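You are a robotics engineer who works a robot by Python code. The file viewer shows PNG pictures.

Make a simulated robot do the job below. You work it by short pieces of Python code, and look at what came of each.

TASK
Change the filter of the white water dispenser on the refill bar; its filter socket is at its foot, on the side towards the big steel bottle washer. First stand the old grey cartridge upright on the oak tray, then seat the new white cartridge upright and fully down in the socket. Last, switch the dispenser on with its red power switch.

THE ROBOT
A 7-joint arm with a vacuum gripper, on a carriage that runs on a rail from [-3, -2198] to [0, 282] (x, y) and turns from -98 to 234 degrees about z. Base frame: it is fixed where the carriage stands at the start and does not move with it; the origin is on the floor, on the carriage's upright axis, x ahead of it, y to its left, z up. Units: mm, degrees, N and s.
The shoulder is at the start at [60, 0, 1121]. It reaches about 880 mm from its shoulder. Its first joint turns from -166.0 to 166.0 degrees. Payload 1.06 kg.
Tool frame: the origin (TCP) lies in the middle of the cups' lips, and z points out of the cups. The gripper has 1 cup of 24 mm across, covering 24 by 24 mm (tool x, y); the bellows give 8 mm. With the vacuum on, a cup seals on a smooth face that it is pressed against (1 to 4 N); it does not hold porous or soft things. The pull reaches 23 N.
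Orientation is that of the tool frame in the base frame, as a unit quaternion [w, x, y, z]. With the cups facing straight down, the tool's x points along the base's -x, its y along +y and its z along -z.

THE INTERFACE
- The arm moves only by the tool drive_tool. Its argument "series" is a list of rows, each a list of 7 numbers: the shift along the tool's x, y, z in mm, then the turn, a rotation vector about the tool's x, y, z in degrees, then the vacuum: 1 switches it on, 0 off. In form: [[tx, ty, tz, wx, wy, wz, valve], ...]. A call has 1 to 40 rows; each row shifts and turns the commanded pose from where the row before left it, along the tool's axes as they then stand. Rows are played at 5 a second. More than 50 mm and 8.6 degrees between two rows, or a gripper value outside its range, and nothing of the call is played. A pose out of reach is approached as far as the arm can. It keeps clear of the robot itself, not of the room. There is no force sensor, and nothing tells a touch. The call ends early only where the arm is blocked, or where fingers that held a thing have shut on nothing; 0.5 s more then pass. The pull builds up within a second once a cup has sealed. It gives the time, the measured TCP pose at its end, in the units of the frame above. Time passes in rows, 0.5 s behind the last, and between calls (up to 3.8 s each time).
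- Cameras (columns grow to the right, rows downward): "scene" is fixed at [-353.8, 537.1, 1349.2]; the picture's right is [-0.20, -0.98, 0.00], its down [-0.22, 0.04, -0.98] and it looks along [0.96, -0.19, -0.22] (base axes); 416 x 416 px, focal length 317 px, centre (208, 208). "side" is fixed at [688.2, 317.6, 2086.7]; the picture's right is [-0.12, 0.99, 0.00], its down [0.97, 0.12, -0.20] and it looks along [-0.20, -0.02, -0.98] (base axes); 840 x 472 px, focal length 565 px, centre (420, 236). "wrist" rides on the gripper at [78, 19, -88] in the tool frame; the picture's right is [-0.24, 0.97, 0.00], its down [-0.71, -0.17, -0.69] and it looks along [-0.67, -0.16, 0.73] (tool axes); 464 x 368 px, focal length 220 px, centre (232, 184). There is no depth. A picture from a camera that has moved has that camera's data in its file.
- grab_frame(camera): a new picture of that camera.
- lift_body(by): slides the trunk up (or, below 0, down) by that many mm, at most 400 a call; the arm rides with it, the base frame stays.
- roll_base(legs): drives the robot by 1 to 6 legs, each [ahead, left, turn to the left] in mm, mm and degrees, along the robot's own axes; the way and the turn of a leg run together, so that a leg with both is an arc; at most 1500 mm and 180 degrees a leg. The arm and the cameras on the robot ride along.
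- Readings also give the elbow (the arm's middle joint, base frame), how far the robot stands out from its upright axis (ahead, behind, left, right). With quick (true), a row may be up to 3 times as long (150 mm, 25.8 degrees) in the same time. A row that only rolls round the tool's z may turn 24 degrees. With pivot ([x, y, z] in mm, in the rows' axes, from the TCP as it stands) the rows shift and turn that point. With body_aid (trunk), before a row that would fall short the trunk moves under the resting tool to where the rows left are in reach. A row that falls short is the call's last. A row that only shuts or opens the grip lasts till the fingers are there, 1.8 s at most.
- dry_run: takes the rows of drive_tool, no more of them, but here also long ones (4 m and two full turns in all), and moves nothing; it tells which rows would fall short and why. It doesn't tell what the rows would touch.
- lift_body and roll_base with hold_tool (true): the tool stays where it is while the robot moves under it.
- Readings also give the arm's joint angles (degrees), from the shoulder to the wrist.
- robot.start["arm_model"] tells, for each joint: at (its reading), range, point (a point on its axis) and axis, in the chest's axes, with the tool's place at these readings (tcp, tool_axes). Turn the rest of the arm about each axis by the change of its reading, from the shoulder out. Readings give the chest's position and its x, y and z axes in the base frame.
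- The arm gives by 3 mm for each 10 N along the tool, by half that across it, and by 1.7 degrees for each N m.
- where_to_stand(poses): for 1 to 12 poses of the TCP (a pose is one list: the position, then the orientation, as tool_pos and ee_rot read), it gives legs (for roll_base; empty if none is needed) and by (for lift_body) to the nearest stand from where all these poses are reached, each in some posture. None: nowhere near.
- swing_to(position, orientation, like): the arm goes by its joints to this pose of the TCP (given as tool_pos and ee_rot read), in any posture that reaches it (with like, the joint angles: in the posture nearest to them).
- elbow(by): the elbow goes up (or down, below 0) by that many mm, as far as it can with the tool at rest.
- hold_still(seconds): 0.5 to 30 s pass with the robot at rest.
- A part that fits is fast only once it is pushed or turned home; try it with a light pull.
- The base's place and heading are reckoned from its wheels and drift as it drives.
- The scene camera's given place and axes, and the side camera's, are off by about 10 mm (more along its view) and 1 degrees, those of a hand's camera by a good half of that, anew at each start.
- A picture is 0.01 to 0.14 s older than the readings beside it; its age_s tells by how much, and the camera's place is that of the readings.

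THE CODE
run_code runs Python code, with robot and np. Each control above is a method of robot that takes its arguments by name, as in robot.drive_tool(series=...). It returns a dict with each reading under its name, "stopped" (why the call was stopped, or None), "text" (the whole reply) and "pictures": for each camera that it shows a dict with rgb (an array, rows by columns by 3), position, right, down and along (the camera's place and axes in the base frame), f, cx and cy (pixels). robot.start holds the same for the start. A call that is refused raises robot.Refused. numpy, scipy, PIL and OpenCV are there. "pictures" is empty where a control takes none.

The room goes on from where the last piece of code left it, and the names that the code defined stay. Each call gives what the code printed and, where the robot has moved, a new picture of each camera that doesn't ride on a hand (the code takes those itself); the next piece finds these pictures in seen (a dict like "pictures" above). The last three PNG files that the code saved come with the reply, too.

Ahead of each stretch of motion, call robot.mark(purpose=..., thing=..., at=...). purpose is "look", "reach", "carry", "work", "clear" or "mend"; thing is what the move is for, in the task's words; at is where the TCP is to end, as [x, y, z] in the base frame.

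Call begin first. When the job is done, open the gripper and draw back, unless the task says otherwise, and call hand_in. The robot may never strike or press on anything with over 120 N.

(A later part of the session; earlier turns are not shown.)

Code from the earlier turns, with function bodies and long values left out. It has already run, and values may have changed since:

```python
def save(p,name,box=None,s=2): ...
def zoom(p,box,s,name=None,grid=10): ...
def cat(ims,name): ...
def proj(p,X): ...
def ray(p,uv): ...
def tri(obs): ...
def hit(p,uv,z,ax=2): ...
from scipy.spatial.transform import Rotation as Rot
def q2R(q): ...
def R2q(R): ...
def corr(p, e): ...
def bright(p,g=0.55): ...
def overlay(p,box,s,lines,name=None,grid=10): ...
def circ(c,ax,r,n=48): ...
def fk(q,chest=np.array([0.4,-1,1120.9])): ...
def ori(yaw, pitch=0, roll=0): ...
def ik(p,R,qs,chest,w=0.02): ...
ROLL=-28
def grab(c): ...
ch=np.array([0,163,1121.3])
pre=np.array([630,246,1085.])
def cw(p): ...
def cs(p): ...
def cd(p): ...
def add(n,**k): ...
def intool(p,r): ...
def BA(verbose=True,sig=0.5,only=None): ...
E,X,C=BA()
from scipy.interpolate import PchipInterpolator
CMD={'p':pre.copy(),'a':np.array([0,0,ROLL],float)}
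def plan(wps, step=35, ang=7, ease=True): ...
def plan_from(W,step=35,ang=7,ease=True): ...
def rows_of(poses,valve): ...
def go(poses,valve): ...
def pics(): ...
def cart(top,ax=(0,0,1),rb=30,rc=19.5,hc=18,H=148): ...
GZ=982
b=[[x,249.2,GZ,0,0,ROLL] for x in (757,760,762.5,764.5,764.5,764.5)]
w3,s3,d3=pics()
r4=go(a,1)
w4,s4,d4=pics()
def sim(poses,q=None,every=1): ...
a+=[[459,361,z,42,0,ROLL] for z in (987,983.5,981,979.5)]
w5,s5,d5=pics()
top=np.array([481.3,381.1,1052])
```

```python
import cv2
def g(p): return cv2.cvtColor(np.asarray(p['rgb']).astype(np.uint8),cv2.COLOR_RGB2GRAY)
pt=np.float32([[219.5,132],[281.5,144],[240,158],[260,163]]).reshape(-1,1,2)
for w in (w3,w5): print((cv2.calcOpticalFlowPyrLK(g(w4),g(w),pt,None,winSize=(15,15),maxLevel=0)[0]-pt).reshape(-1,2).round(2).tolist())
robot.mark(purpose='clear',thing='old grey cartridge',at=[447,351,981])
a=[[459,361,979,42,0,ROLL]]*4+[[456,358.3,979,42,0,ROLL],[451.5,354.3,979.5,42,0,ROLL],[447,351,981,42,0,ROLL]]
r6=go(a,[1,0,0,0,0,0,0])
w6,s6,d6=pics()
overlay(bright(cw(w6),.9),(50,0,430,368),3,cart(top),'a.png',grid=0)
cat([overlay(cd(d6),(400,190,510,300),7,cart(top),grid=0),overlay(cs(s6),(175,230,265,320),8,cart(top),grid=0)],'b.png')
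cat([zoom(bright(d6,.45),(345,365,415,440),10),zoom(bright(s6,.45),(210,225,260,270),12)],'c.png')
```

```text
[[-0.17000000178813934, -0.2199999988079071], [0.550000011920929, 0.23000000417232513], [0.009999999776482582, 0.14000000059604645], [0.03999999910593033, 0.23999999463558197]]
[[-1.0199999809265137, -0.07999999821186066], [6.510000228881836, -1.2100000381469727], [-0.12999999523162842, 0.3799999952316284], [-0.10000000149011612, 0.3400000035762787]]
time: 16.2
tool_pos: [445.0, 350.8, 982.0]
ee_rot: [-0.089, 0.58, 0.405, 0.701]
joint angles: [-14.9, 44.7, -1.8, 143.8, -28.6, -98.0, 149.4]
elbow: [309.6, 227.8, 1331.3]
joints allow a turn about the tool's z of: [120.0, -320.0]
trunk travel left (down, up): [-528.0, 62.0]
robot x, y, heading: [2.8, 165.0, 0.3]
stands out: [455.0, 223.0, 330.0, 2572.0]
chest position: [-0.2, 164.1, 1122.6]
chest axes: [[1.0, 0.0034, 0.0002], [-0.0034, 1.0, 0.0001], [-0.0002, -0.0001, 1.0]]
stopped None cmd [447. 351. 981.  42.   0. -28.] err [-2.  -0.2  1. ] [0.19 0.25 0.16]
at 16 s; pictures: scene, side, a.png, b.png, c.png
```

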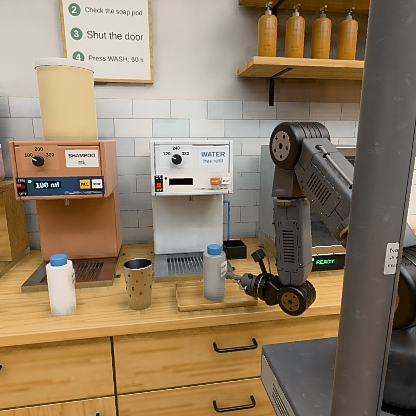

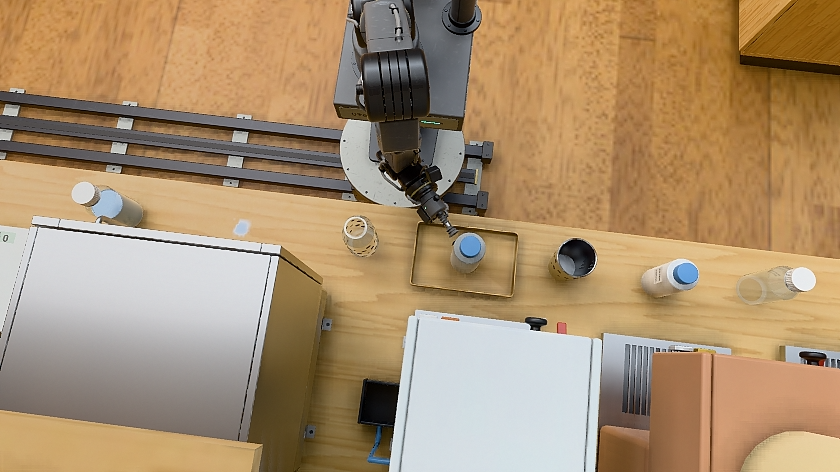

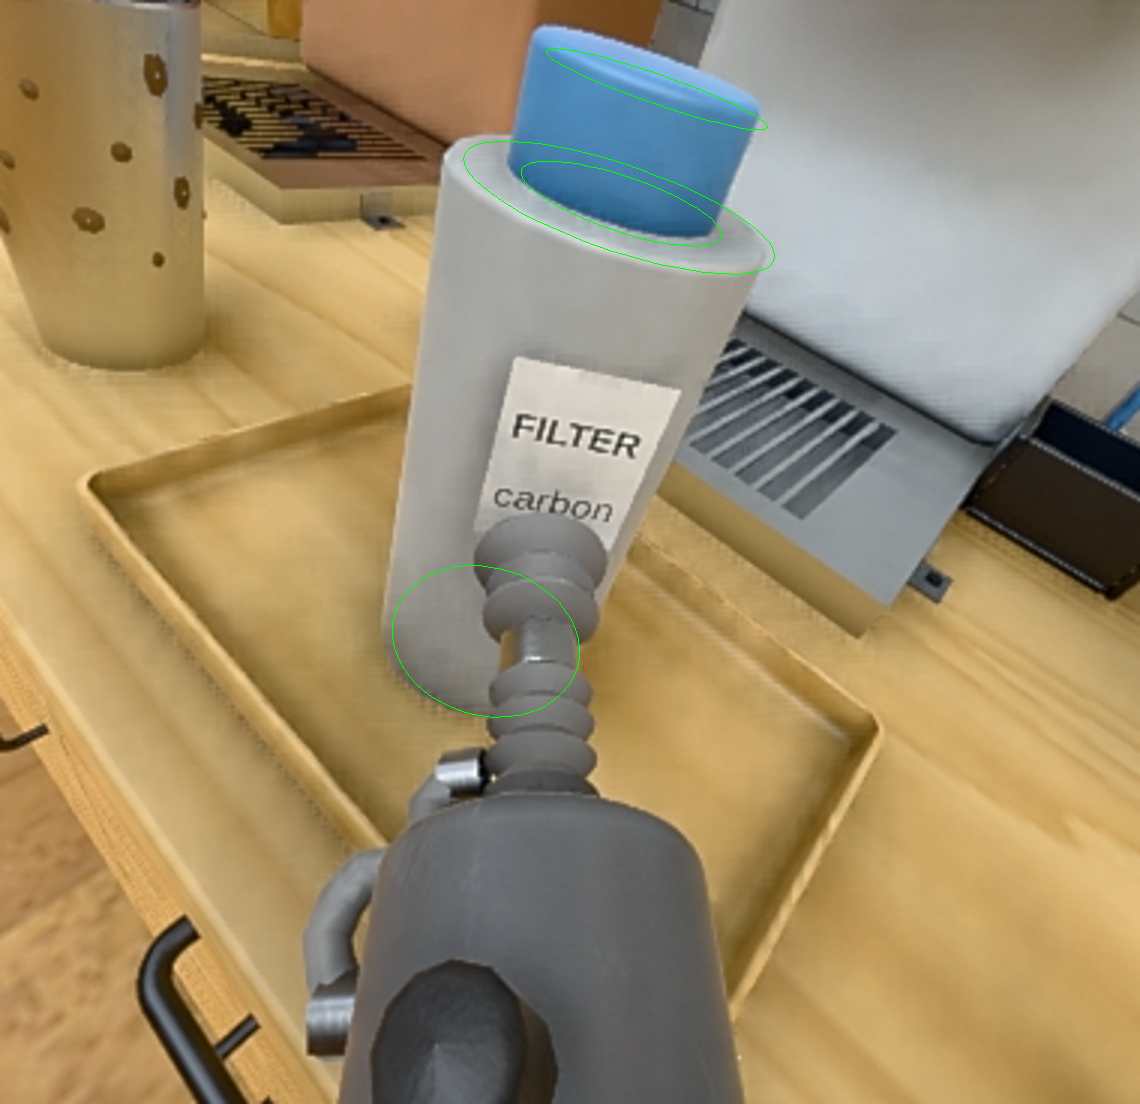

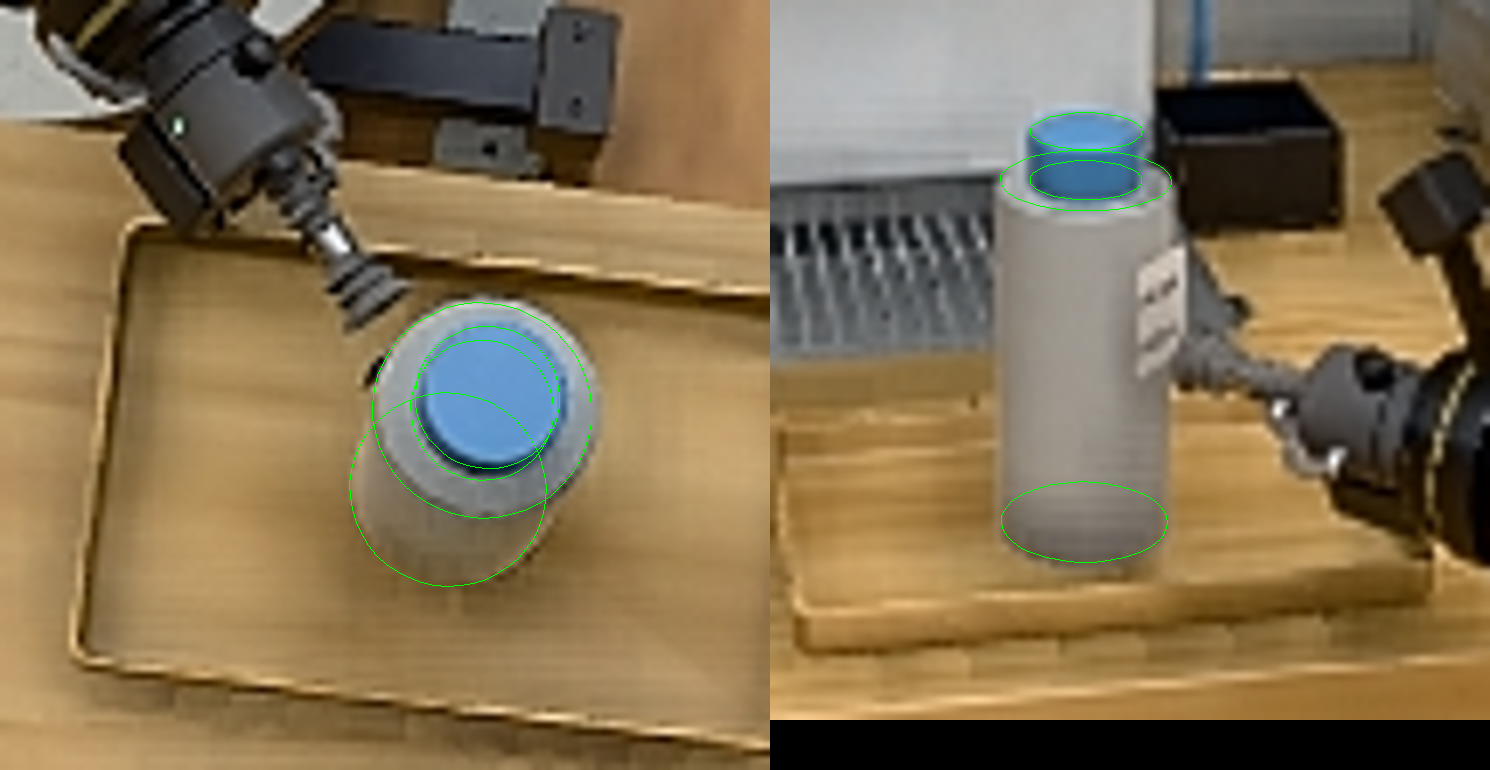

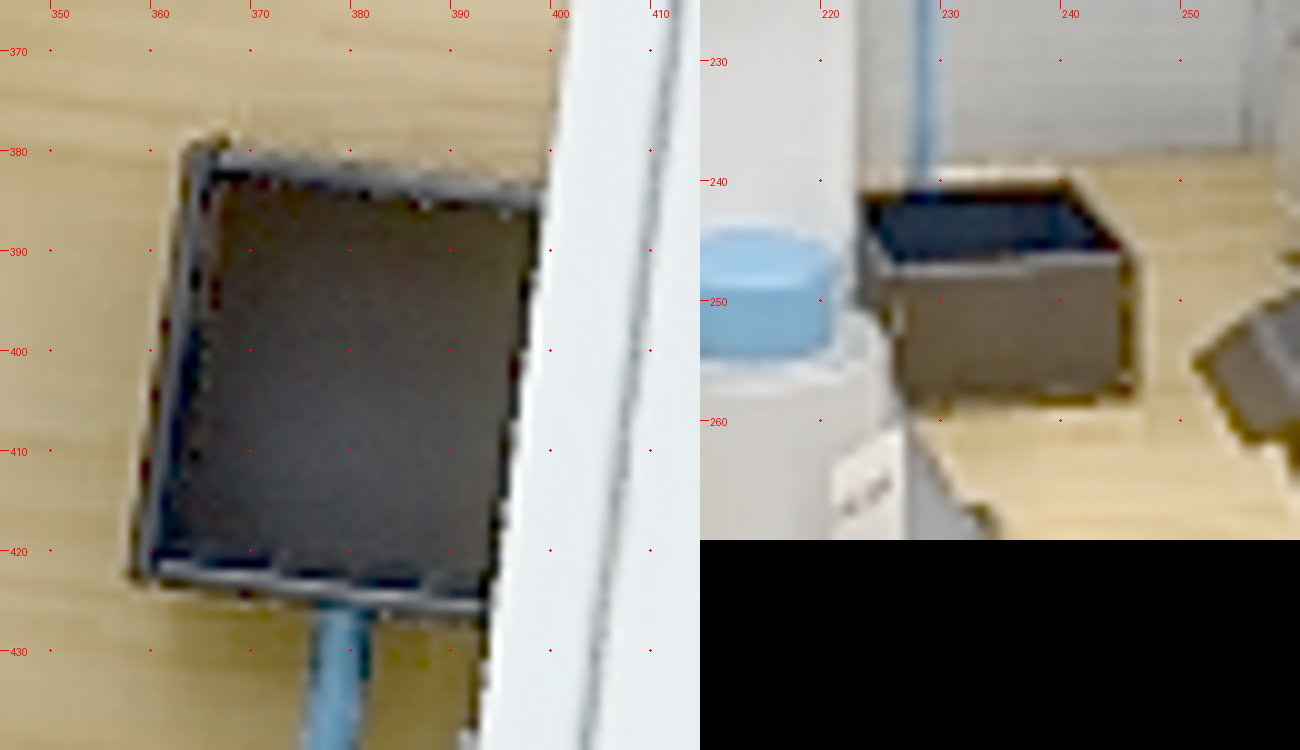

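```python
YN=35;u=np.array([np.cos(np.radians(YN)),np.sin(np.radians(YN)),0])
cN=np.array([480.8,791.5,978])
pN=cN-70*u
a=plan([[416,388,992,49,0,ROLL],[385,540,1010,48,0,ROLL],[392,700,995,38,0,ROLL],[*pN,YN,0,ROLL]],step=38,ang=6)
sim(a,r6['joint angles'],2)
robot.mark(purpose='reach',thing='new white cartridge',at=(cN-29*u).round(1).tolist())
r7=go(a,0)
w7,s7,d7=pics()
T=np.array(r7['tool_pos']);R=q2R(r7['ee_rot'])
overlay(cw(w7),(130,0,330,260),5,cart(X['new']),'a.png')
cat([overlay(cd(d7),(610,205,710,310),8,cart(X['new'])+[circ(T,R[:,2],12)]),overlay(cs(s7),(30,245,110,335),8,cart(X['new'])+[circ(T,R[:,2],12)])],'b.png')
```

```text
0 [439. 358. 984.  44.   0. -28.] q [-16.  44.  -2. 144. -30. -98. 149.] wr [297. 221. 984.] el [ 308.  232. 1333.] 0.0
2 [409. 406. 995.  49.   0. -28.] q [-20.  42.   2. 146. -27. -96. 147.] wr [279. 256. 995.] el [ 291.  250. 1345.] 0.0
4 [ 391.  475. 1006.   49.    0.  -28.] q [-27.  40.  11. 144. -13. -91. 144.] wr [ 260.  327. 1006.] el [ 271.  279. 1352.] 0.0
6 [ 385.  547. 1010.   48.    0.  -28.] q [-33.  41.  18. 136.  -1. -85. 141.] wr [ 252.  400. 1010.] el [ 259.  307. 1347.] 0.0
8 [ 387.  619. 1006.   44.    0.  -28.] q [-40.  46.  22. 124.  11. -81. 134.] wr [ 244.  482. 1006.] el [ 254.  341. 1326.] 0.0
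10 [391. 691. 996.  39.   0. -28.] q [-46.  54.  24. 108.  21. -78. 127.] wr [236. 568. 997.] el [ 249.  379. 1291.] 0.0
12 [416. 743. 982.  36.   0. -28.] q [-49.  61.  24.  93.  25. -73. 121.] wr [255. 627. 982.] el [ 250.  405. 1251.] 0.0
13 [423. 751. 978.  35.   0. -28.] q [-49.  63.  24.  89.  25. -72. 120.] wr [261. 638. 978.] el [ 250.  409. 1242.] 0.0
time: 19.6
tool_pos: [423.3, 751.9, 976.9]
ee_rot: [-0.043, 0.602, 0.368, 0.707]
joint angles: [-49.5, 63.0, 23.5, 89.1, 25.4, -71.9, 120.6]
elbow: [247.7, 411.4, 1242.0]
joints allow a turn about the tool's z of: [110.0, -330.0]
trunk travel left (down, up): [-528.0, 62.0]
robot x, y, heading: [2.8, 165.0, 0.3]
stands out: [433.0, 223.0, 599.0, 2572.0]
chest position: [-0.0, 163.4, 1120.8]
chest axes: [[1.0, 0.0034, 0.0], [-0.0034, 1.0, 0.0], [0.0, 0.0, 1.0]]
stopped None cmd [423.5 751.3 978.   35.    0.  -28. ] err [-0.2  0.6 -1.1] [ 0.16 -0.16 -0.08]
at 20 s; pictures: scene, side, a.png, b.png
```

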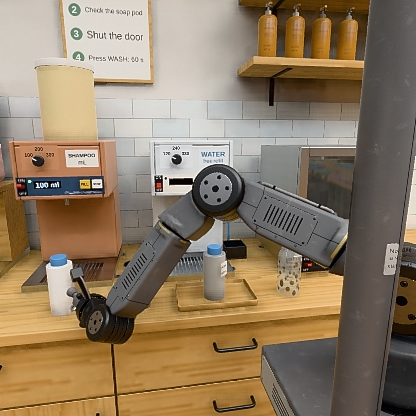

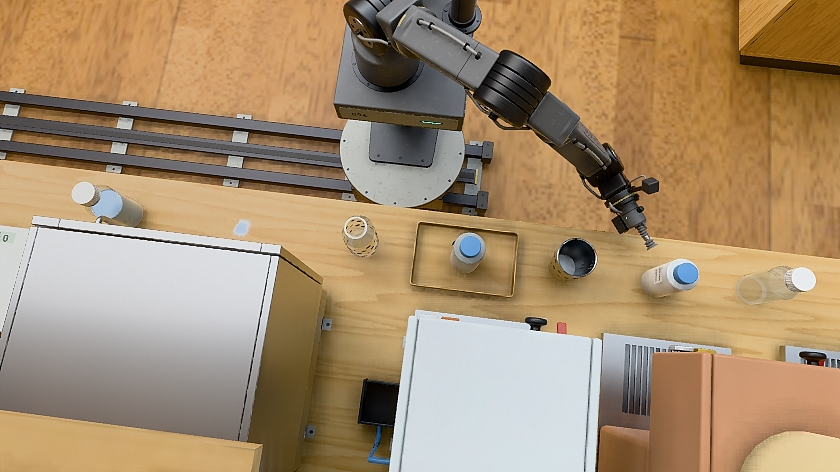

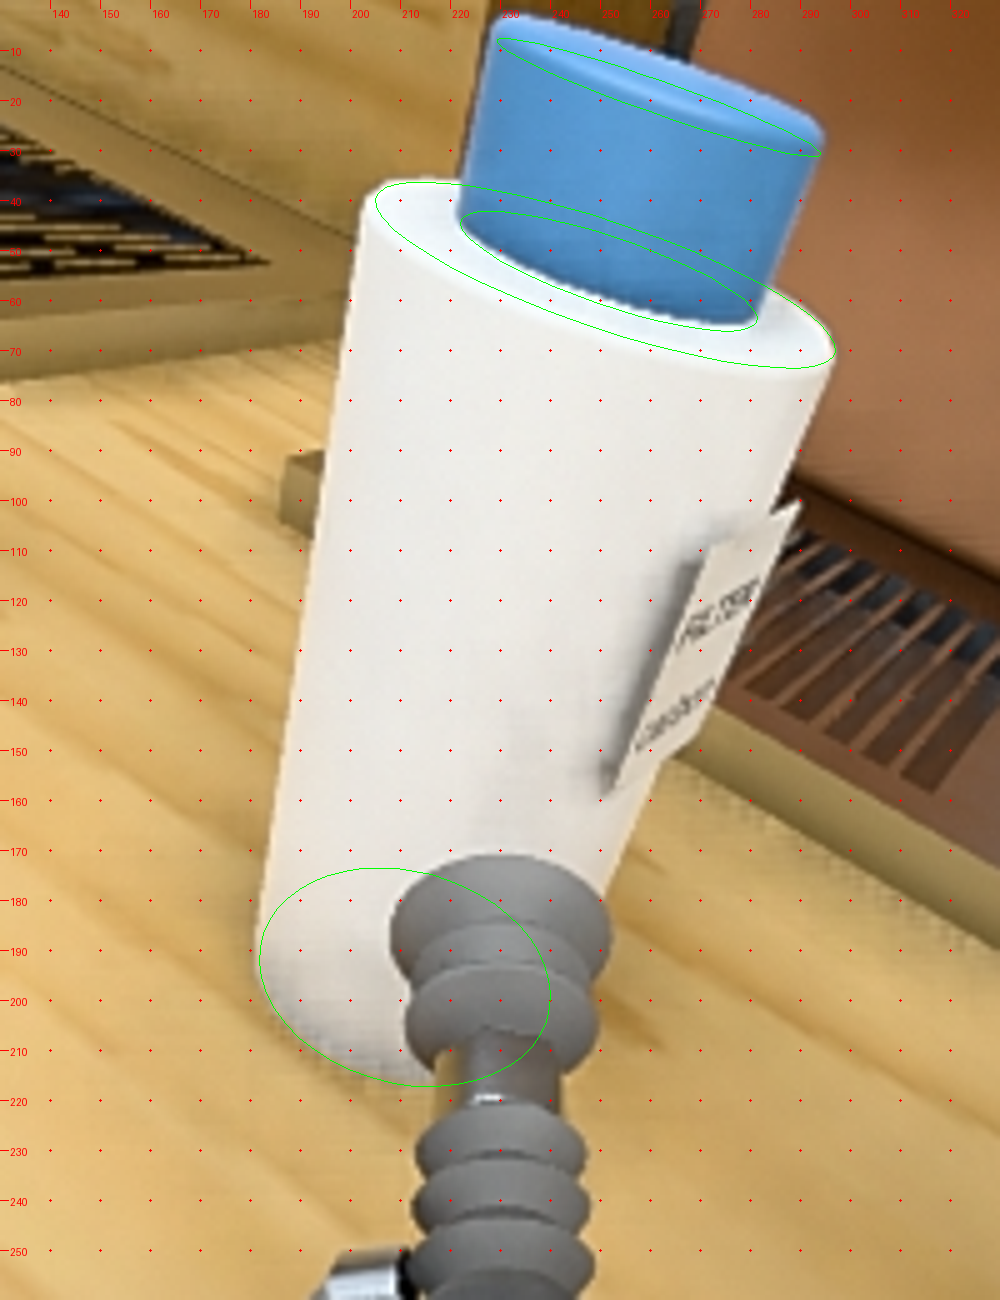

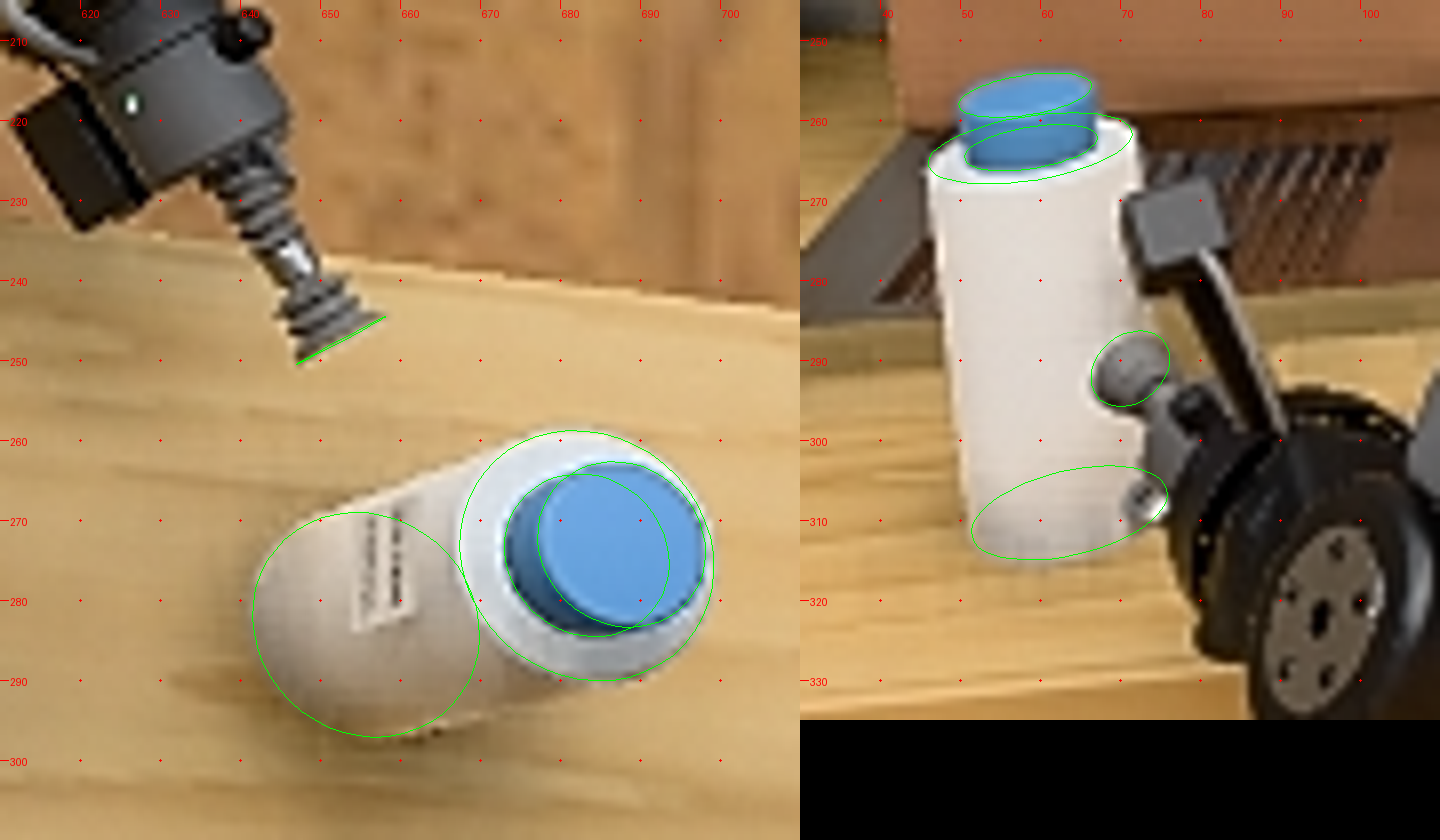

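```python
cN=np.array([480.7,791.7,977])
a=[[*(cN-d*u),YN,0,ROLL] for d in (63,52,43,37,33.5,31.3,29.6,28.3,28.3,28.3)]
r8=go(a,[0,0,1,1,1,1,1,1,1,1])
w8,s8,d8=pics()
cat([zoom(w8,(150,0,330,280),4,grid=0),zoom(w3,(150,0,330,280),4,grid=0)],'a.png')
cat([overlay(cd(d8),(610,225,710,310),8,cart(X['new'])),overlay(cs(s8),(30,245,110,335),8,cart(X['new']))],'b.png')
```

```text
time: 21.6
tool_pos: [456.8, 776.1, 976.1]
ee_rot: [-0.043, 0.602, 0.369, 0.707]
joint angles: [-49.4, 66.9, 23.0, 79.2, 24.6, -65.7, 118.4]
elbow: [253.2, 412.8, 1217.1]
joints allow a turn about the tool's z of: [110.0, -360.0]
trunk travel left (down, up): [-528.0, 62.0]
robot x, y, heading: [2.8, 165.0, 0.3]
stands out: [468.0, 223.0, 623.0, 2572.0]
chest position: [-0.0, 163.5, 1120.8]
chest axes: [[1.0, 0.0034, 0.0], [-0.0034, 1.0, 0.0], [0.0, 0.0, 1.0]]
stopped None cmd [457.5 775.5 977.   35.    0.  -28. ] err [-0.7  0.6 -0.9] [ 0.08 -0.16 -0.01]
at 22 s; pictures: scene, side, a.png, b.png
```

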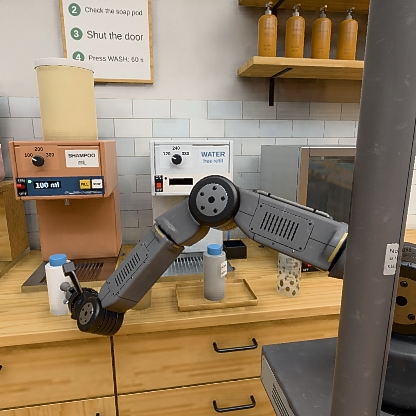

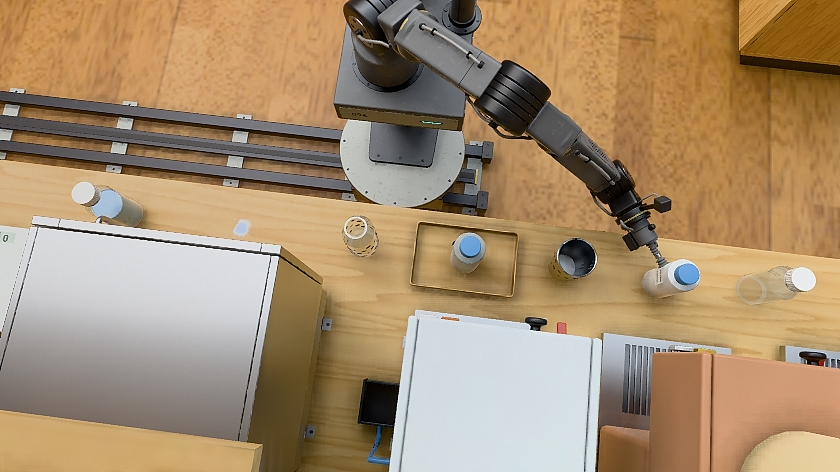

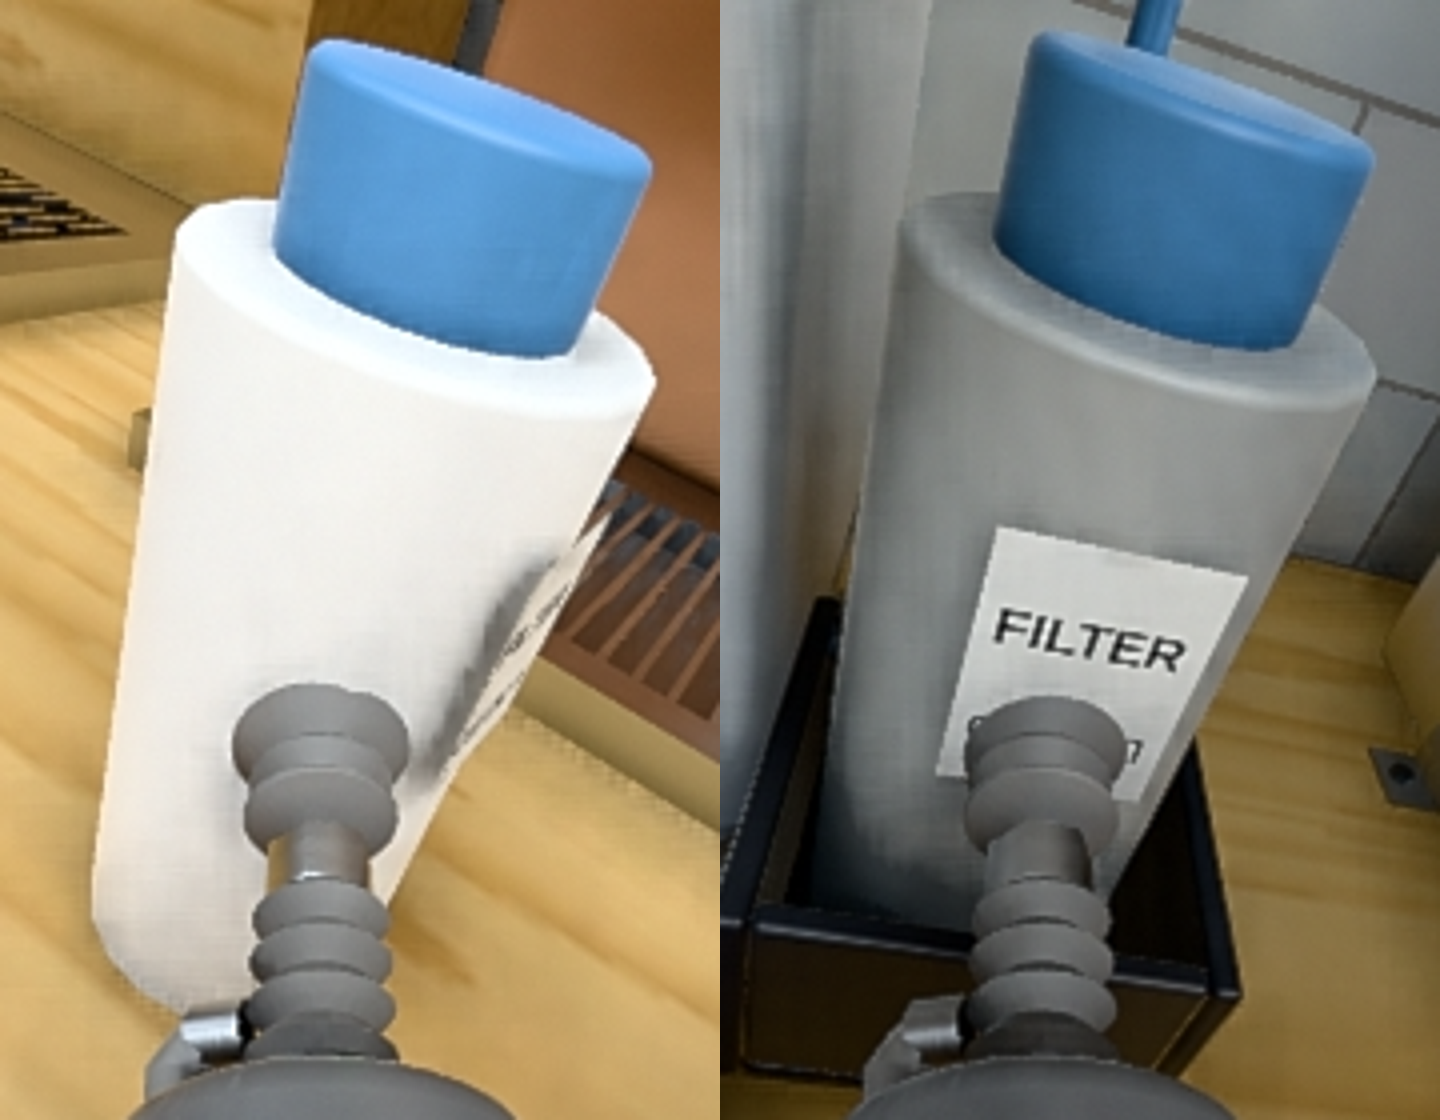

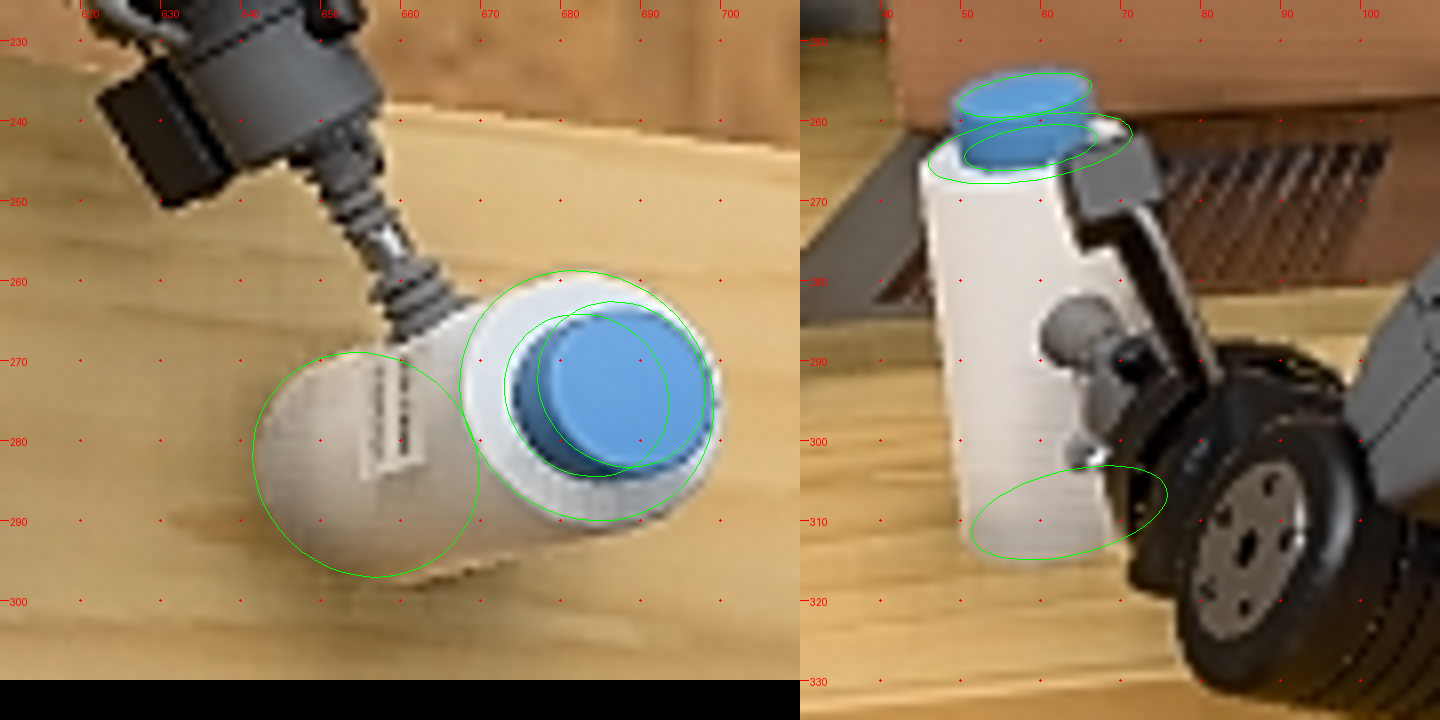

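```python
robot.mark(purpose='carry',thing='new white cartridge',at=[762.5,249,982])
p=CMD['p'].copy()
a=plan([[*(p+[0,0,20]),YN,0,ROLL],[*(p+[-2,-3,50]),YN,0,ROLL]],step=20)
r9=go(a,1)
w9,s9,d9=pics()
cat([zoom(w9,(150,0,330,280),4,grid=0),zoom(w8,(150,0,330,280),4,grid=0)],'a.png')
top=np.array(r9['tool_pos'])+30.5*u+[0,0,72]
cat([overlay(cd(d9),(620,225,720,310),8,cart(top)),overlay(cs(s9),(30,225,110,325),8,cart(top))],'b.png')
a=plan([[450,745,1120,35,0,ROLL],[455,660,1175,31,0,ROLL],[480,500,1185,21,0,ROLL],[520,350,1180,9,0,ROLL],[575,268,1165,1,0,ROLL],[640,248,1115,0,0,ROLL],[715,248,1060,0,0,ROLL],[762.5,249,1046,0,0,ROLL]],step=32,ang=6)
sim(a,r9['joint angles'],1)
```

```text
time: 22.9
tool_pos: [455.5, 772.4, 1026.3]
ee_rot: [-0.042, 0.603, 0.369, 0.706]
joint angles: [-47.7, 59.9, 24.7, 83.8, 26.9, -64.0, 116.1]
elbow: [251.8, 399.0, 1257.8]
joints allow a turn about the tool's z of: [120.0, -360.0]
trunk travel left (down, up): [-528.0, 62.0]
robot x, y, heading: [2.8, 165.0, 0.3]
stands out: [466.0, 223.0, 619.0, 2572.0]
chest position: [-0.0, 163.5, 1120.8]
chest axes: [[1.0, 0.0034, 0.0], [-0.0034, 1.0, 0.0], [0.0, 0.0, 1.0]]
stopped None cmd [ 455.5  772.5 1027.    35.     0.   -28. ] err [-0.  -0.1 -0.7] [-0.03 -0.05 -0.13]
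0 [ 455.  772. 1037.   35.    0.  -28.] q [-48.  59.  25.  84.  28. -63. 115.] wr [ 292.  658. 1037.] el [ 250.  396. 1265.] 0.0
1 [ 453.  769. 1058.   35.    0.  -28.] q [-47.  56.  26.  86.  29. -63. 114.] wr [ 291.  656. 1058.] el [ 247.  389. 1280.] 0.0
2 [ 451.  760. 1088.   35.    0.  -28.] q [-46.  51.  26.  89.  31. -61. 113.] wr [ 289.  647. 1088.] el [ 242.  375. 1303.] 0.0
3 [ 450.  747. 1117.   35.    0.  -28.] q [-44.  46.  27.  93.  32. -60. 113.] wr [ 288.  633. 1117.] el [ 235.  359. 1327.] 0.0
4 [ 451.  727. 1141.   34.    0.  -28.] q [-43.  41.  28.  97.  33. -59. 113.] wr [ 287.  615. 1141.] el [ 228.  340. 1349.] 0.0
5 [ 452.  702. 1159.   33.    0.  -28.] q [-40.  36.  28. 101.  34. -59. 114.] wr [ 286.  593. 1159.] el [ 219.  321. 1368.] 0.0
6 [ 454.  673. 1172.   32.    0.  -28.] q [-38.  32.  28. 106.  35. -59. 115.] wr [ 286.  569. 1172.] el [ 208.  303. 1385.] 0.0
7 [ 457.  642. 1177.   30.    0.  -28.] q [-36.  28.  28. 111.  36. -59. 117.] wr [ 285.  543. 1177.] el [ 199.  286. 1398.] 0.0
8 [ 461.  611. 1180.   28.    0.  -28.] q [-34.  25.  27. 116.  36. -60. 119.] wr [ 286.  517. 1180.] el [ 190.  271. 1409.] 0.0
9 [ 465.  580. 1182.   26.    0.  -28.] q [-32.  21.  26. 120.  35. -60. 122.] wr [ 288.  492. 1183.] el [ 180.  257. 1418.] 0.0
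10 [ 471.  549. 1184.   24.    0.  -28.] q [-30.  18.  26. 124.  35. -60. 124.] wr [ 290.  467. 1184.] el [ 170.  244. 1425.] 0.0
11 [ 476.  518. 1185.   22.    0.  -28.] q [-28.  16.  24. 127.  34. -60. 126.] wr [ 293.  443. 1185.] el [ 161.  233. 1431.] 0.0
12 [ 483.  487. 1185.   20.    0.  -28.] q [-26.  13.  23. 130.  33. -60. 128.] wr [ 297.  419. 1185.] el [ 152.  223. 1436.] 0.0
13 [ 489.  456. 1185.   18.    0.  -28.] q [-24.  11.  22. 133.  32. -59. 130.] wr [ 301.  396. 1185.] el [ 144.  215. 1440.] 0.0
14 [ 496.  426. 1184.   15.    0.  -28.] q [-21.  10.  20. 135.  30. -59. 132.] wr [ 305.  373. 1184.] el [ 138.  207. 1442.] 0.0
15 [ 504.  395. 1182.   13.    0.  -28.] q [-19.   8.  18. 137.  29. -59. 133.] wr [ 311.  351. 1183.] el [ 134.  201. 1444.] 0.0
16 [ 514.  365. 1181.   10.    0.  -28.] q [-17.   8.  16. 138.  27. -59. 135.] wr [ 319.  330. 1181.] el [ 133.  196. 1445.] 0.0
17 [ 526.  336. 1179.    8.    0.  -28.] q [-15.   8.  14. 138.  25. -59. 136.] wr [ 330.  310. 1179.] el [ 135.  192. 1445.] 0.0
18 [ 540.  309. 1176.    5.    0.  -28.] q [-12.   9.  12. 137.  23. -59. 137.] wr [ 343.  292. 1176.] el [ 142.  189. 1443.] 0.0
19 [ 558.  283. 1171.    2.    0.  -28.] q [-10.  11.  11. 136.  22. -59. 138.] wr [ 360.  275. 1171.] el [ 155.  187. 1440.] 0.0
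20 [ 581.  265. 1162.    1.    0.  -28.] q [ -8.  14.   9. 133.  19. -59. 140.] wr [ 383.  262. 1162.] el [ 176.  186. 1433.] 0.0
21 [ 605.  254. 1144.    0.    0.  -28.] q [ -7.  20.   8. 129.  17. -60. 141.] wr [ 407.  253. 1144.] el [ 204.  186. 1421.] 0.0
22 [ 629.  249. 1124.    0.    0.  -28.] q [ -6.  25.   7. 125.  15. -61. 142.] wr [ 431.  249. 1124.] el [ 233.  187. 1406.] 0.0
23 [ 653.  248. 1104.    0.    0.  -28.] q [ -6.  31.   7. 120.  14. -62. 142.] wr [ 455.  248. 1104.] el [ 259.  189. 1388.] 0.0
24 [ 677.  248. 1084.    0.    0.  -28.] q [ -6.  36.   6. 115.  13. -62. 142.] wr [ 479.  248. 1084.] el [ 283.  190. 1368.] 0.0
25 [ 703.  248. 1066.    0.    0.  -28.] q [ -6.  41.   6. 109.  12. -61. 142.] wr [ 505.  248. 1066.] el [ 304.  192. 1347.] 0.0
26 [ 732.  248. 1054.    0.    0.  -28.] q [ -6.  46.   6. 102.  11. -59. 142.] wr [ 534.  248. 1054.] el [ 322.  193. 1326.] 0.0
27 [ 752.  249. 1048.    0.    0.  -28.] q [ -6.  49.   5.  97.  11. -56. 142.] wr [ 554.  249. 1048.] el [ 332.  193. 1312.] 0.0
28 [ 762.  249. 1046.    0.    0.  -28.] q [ -6.  50.   5.  94.  11. -55. 142.] wr [ 564.  249. 1046.] el [ 336.  194. 1305.] 0.0
at 23 s; pictures: scene, side, a.png, b.png
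```

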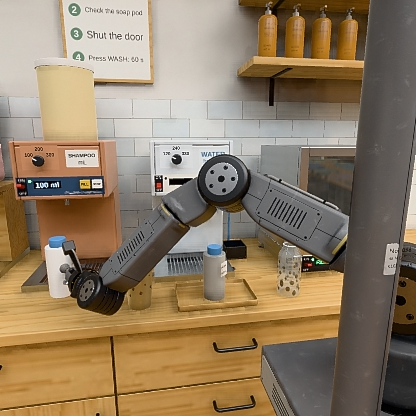

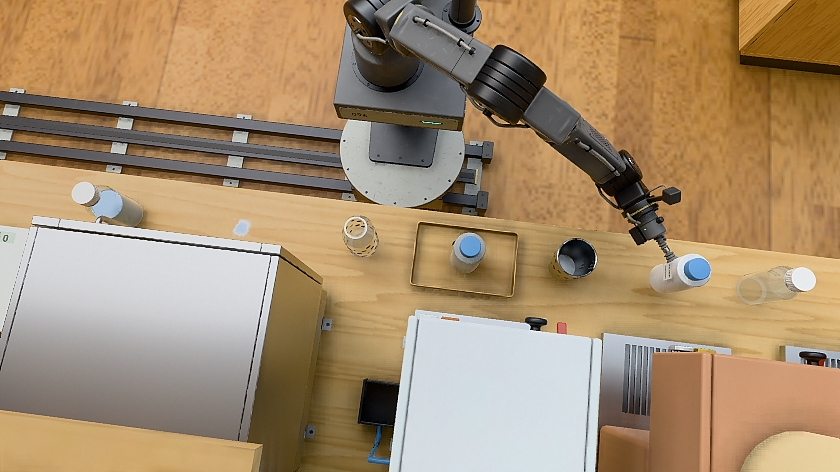

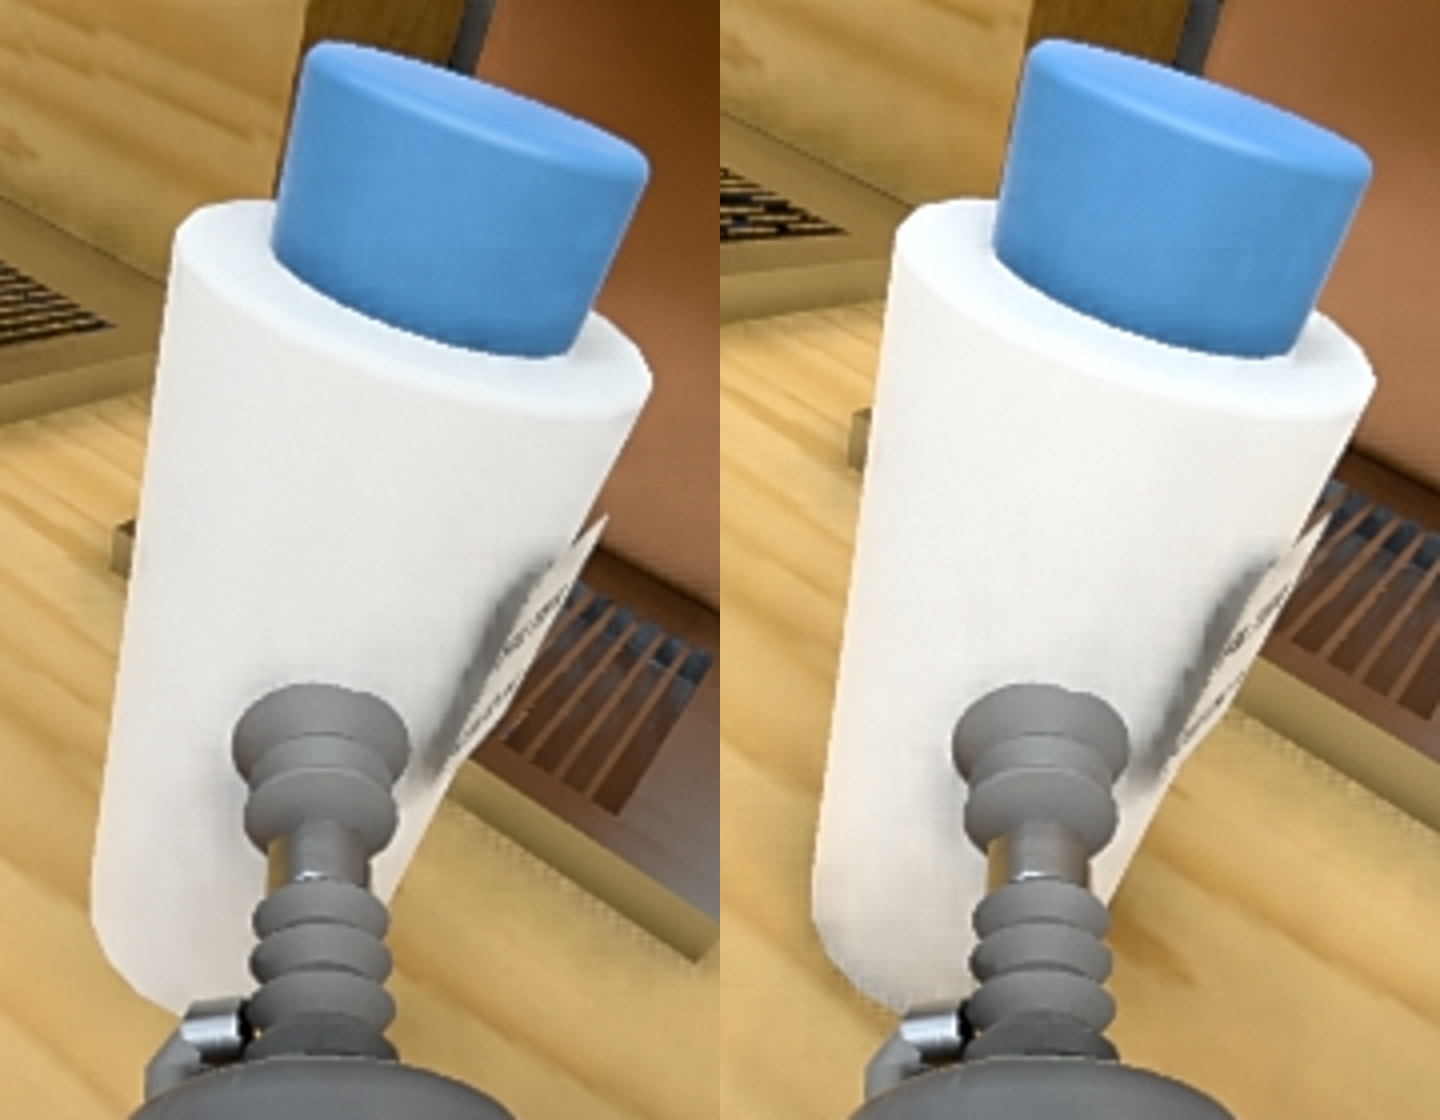

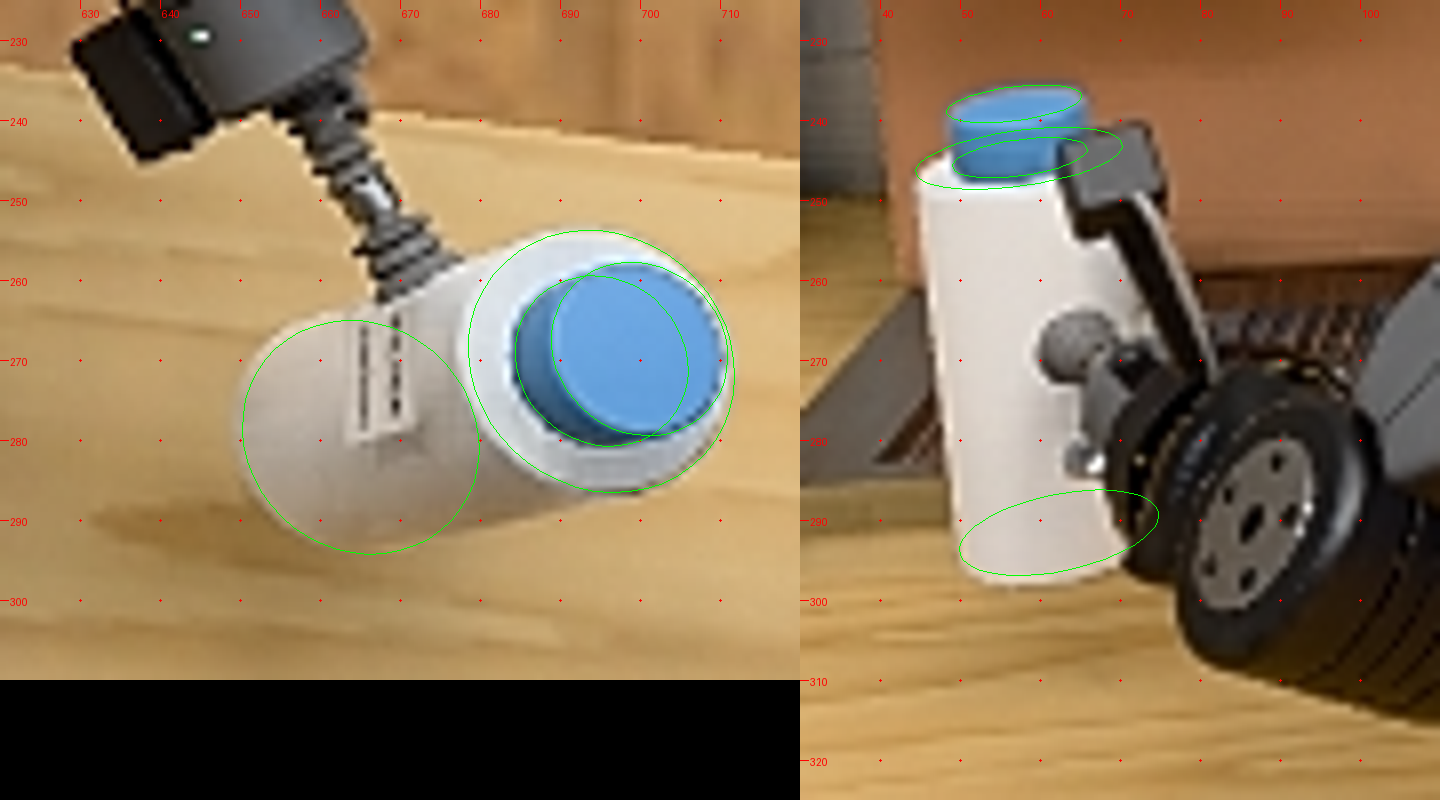

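```python
a=plan([[450,745,1112,35,0,ROLL],[455,660,1162,31,0,ROLL],[472,500,1175,21,0,ROLL],[500,355,1175,10,0,ROLL],[542,262,1166,2,0,ROLL],[607,241,1130,0,0,ROLL],[715,246,1062,0,0,ROLL],[762,249,1042,0,0,ROLL]],step=32,ang=6)
def dbox(p,lo,hi): return np.linalg.norm(np.maximum(0,np.maximum(np.array(lo)-p,p-np.array(hi))),axis=-1)
def dcyl(p,c,r,z): return np.hypot(np.maximum(0,np.linalg.norm(p[...,:2]-c,axis=-1)-r),np.maximum(0,p[...,2]-z))
OB={'head':lambda p:dbox(p,[634,292,1180],[950,550,1340]),'knobs':lambda p:dbox(p,[612,450,1195],[650,540,1305]),'body':lambda p:dbox(p,[748,292,900],[950,550,1200]),'washer':lambda p:dbox(p,[560,-260,900],[950,103,1320]),'socket':lambda p:dbox(p,[749,207,900],[835,291,949]),
'glass':lambda p:np.minimum(dcyl(p,[470,162],33,1025),dcyl(p,[470,162],23,1066)),'cup':lambda p:dcyl(p,[471,591.5],39,1019),'old':lambda p:dcyl(p,[480,382],31,1054)}
def clear(poses,q,held=True):
    q=np.array(q,float);m={}
    for w in poses:
        w=np.asarray(w,float);q,e=ik(w[:3],ori(*w[3:]),q,ch);t,R,pts,axs=fk(q,ch)
        parts={'wrist':np.vstack([circ(pts[5]+k*axs[5],axs[5],38) for k in(-38,0,38)]),'cam':np.vstack([circ(t+R@[84,20,-94],e_,20) for e_ in np.eye(3)]),
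               'grip':np.vstack([circ(t-R[:,2]*k,R[:,2],r_) for k,r_ in((50,50),(85,50),(130,38))]),
               'fore':np.vstack([circ(pts[5]-axs[4]*k,axs[4],45) for k in range(40,300,20)])}
        if held: parts['cart']=np.vstack([circ(t+R[:,2]*30.5+[0,0,k],[0,0,1],31) for k in np.linspace(-77,54,8)]+[circ(t+R[:,2]*30.5+[0,0,73],[0,0,1],20)])
        for o,f in OB.items():
            for n,pp in parts.items():
                d=float(f(pp).min())
                if o not in m or d<m[o][0]: m[o]=(round(d,1),n)
        m['q4']=max(m.get('q4',0),round(float(q[3]),1))
    return m
m=clear(a,r9['joint angles']);print(m,len(a))
if min(v[0] for k,v in m.items() if k!='q4')>10:
    r10=go(a,1)
    w10,s10,d10=pics()
    top=np.array([792.3,249.2,CMD['p'][2]+71])
    sq=lambda z,h=37:np.array([[792.3+i*h,249+j*h,z] for i,j in((-1,-1),(-1,1),(1,1),(1,-1),(-1,-1))])
    overlay(bright(cw(w10),.8),(100,0,380,330),4,cart(top)+[sq(948.5)],'a.png',grid=0)
    cat([overlay(cd(d10),(345,340,415,440),9,cart(top)+[sq(948.5)],grid=0),overlay(cs(s10),(205,180,285,280),9,cart(top)+[sq(948.5)],grid=0)],'b.png')
```

```text
{'head': (19.7, 'cart'), 'knobs': (70.3, 'cart'), 'body': (12.0, 'cart'), 'washer': (88.2, 'grip'), 'socket': (16.0, 'cart'), 'glass': (20.4, 'wrist'), 'cup': (67.7, 'cart'), 'old': (43.9, 'cart'), 'q4': 142.1} 29
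time: 29.2
tool_pos: [761.6, 250.5, 1042.1]
ee_rot: [0.171, 0.687, 0.173, 0.684]
joint angles: [-6.3, 50.5, 4.3, 94.0, 11.3, -55.3, 142.2]
elbow: [340.5, 197.1, 1303.6]
joints allow a turn about the tool's z of: [130.0, -360.0]
trunk travel left (down, up): [-528.0, 62.0]
robot x, y, heading: [2.8, 165.0, 0.3]
stands out: [762.0, 223.0, 330.0, 2572.0]
chest position: [0.2, 163.1, 1121.7]
chest axes: [[1.0, 0.0034, 0.0], [-0.0034, 1.0, 0.0], [0.0, 0.0, 1.0]]
stopped None cmd [ 762.  249. 1042.    0.    0.  -28.] err [-0.4  1.5  0.1] [-0.17  0.28  0.1 ]
at 29 s; pictures: scene, side, a.png, b.png
```

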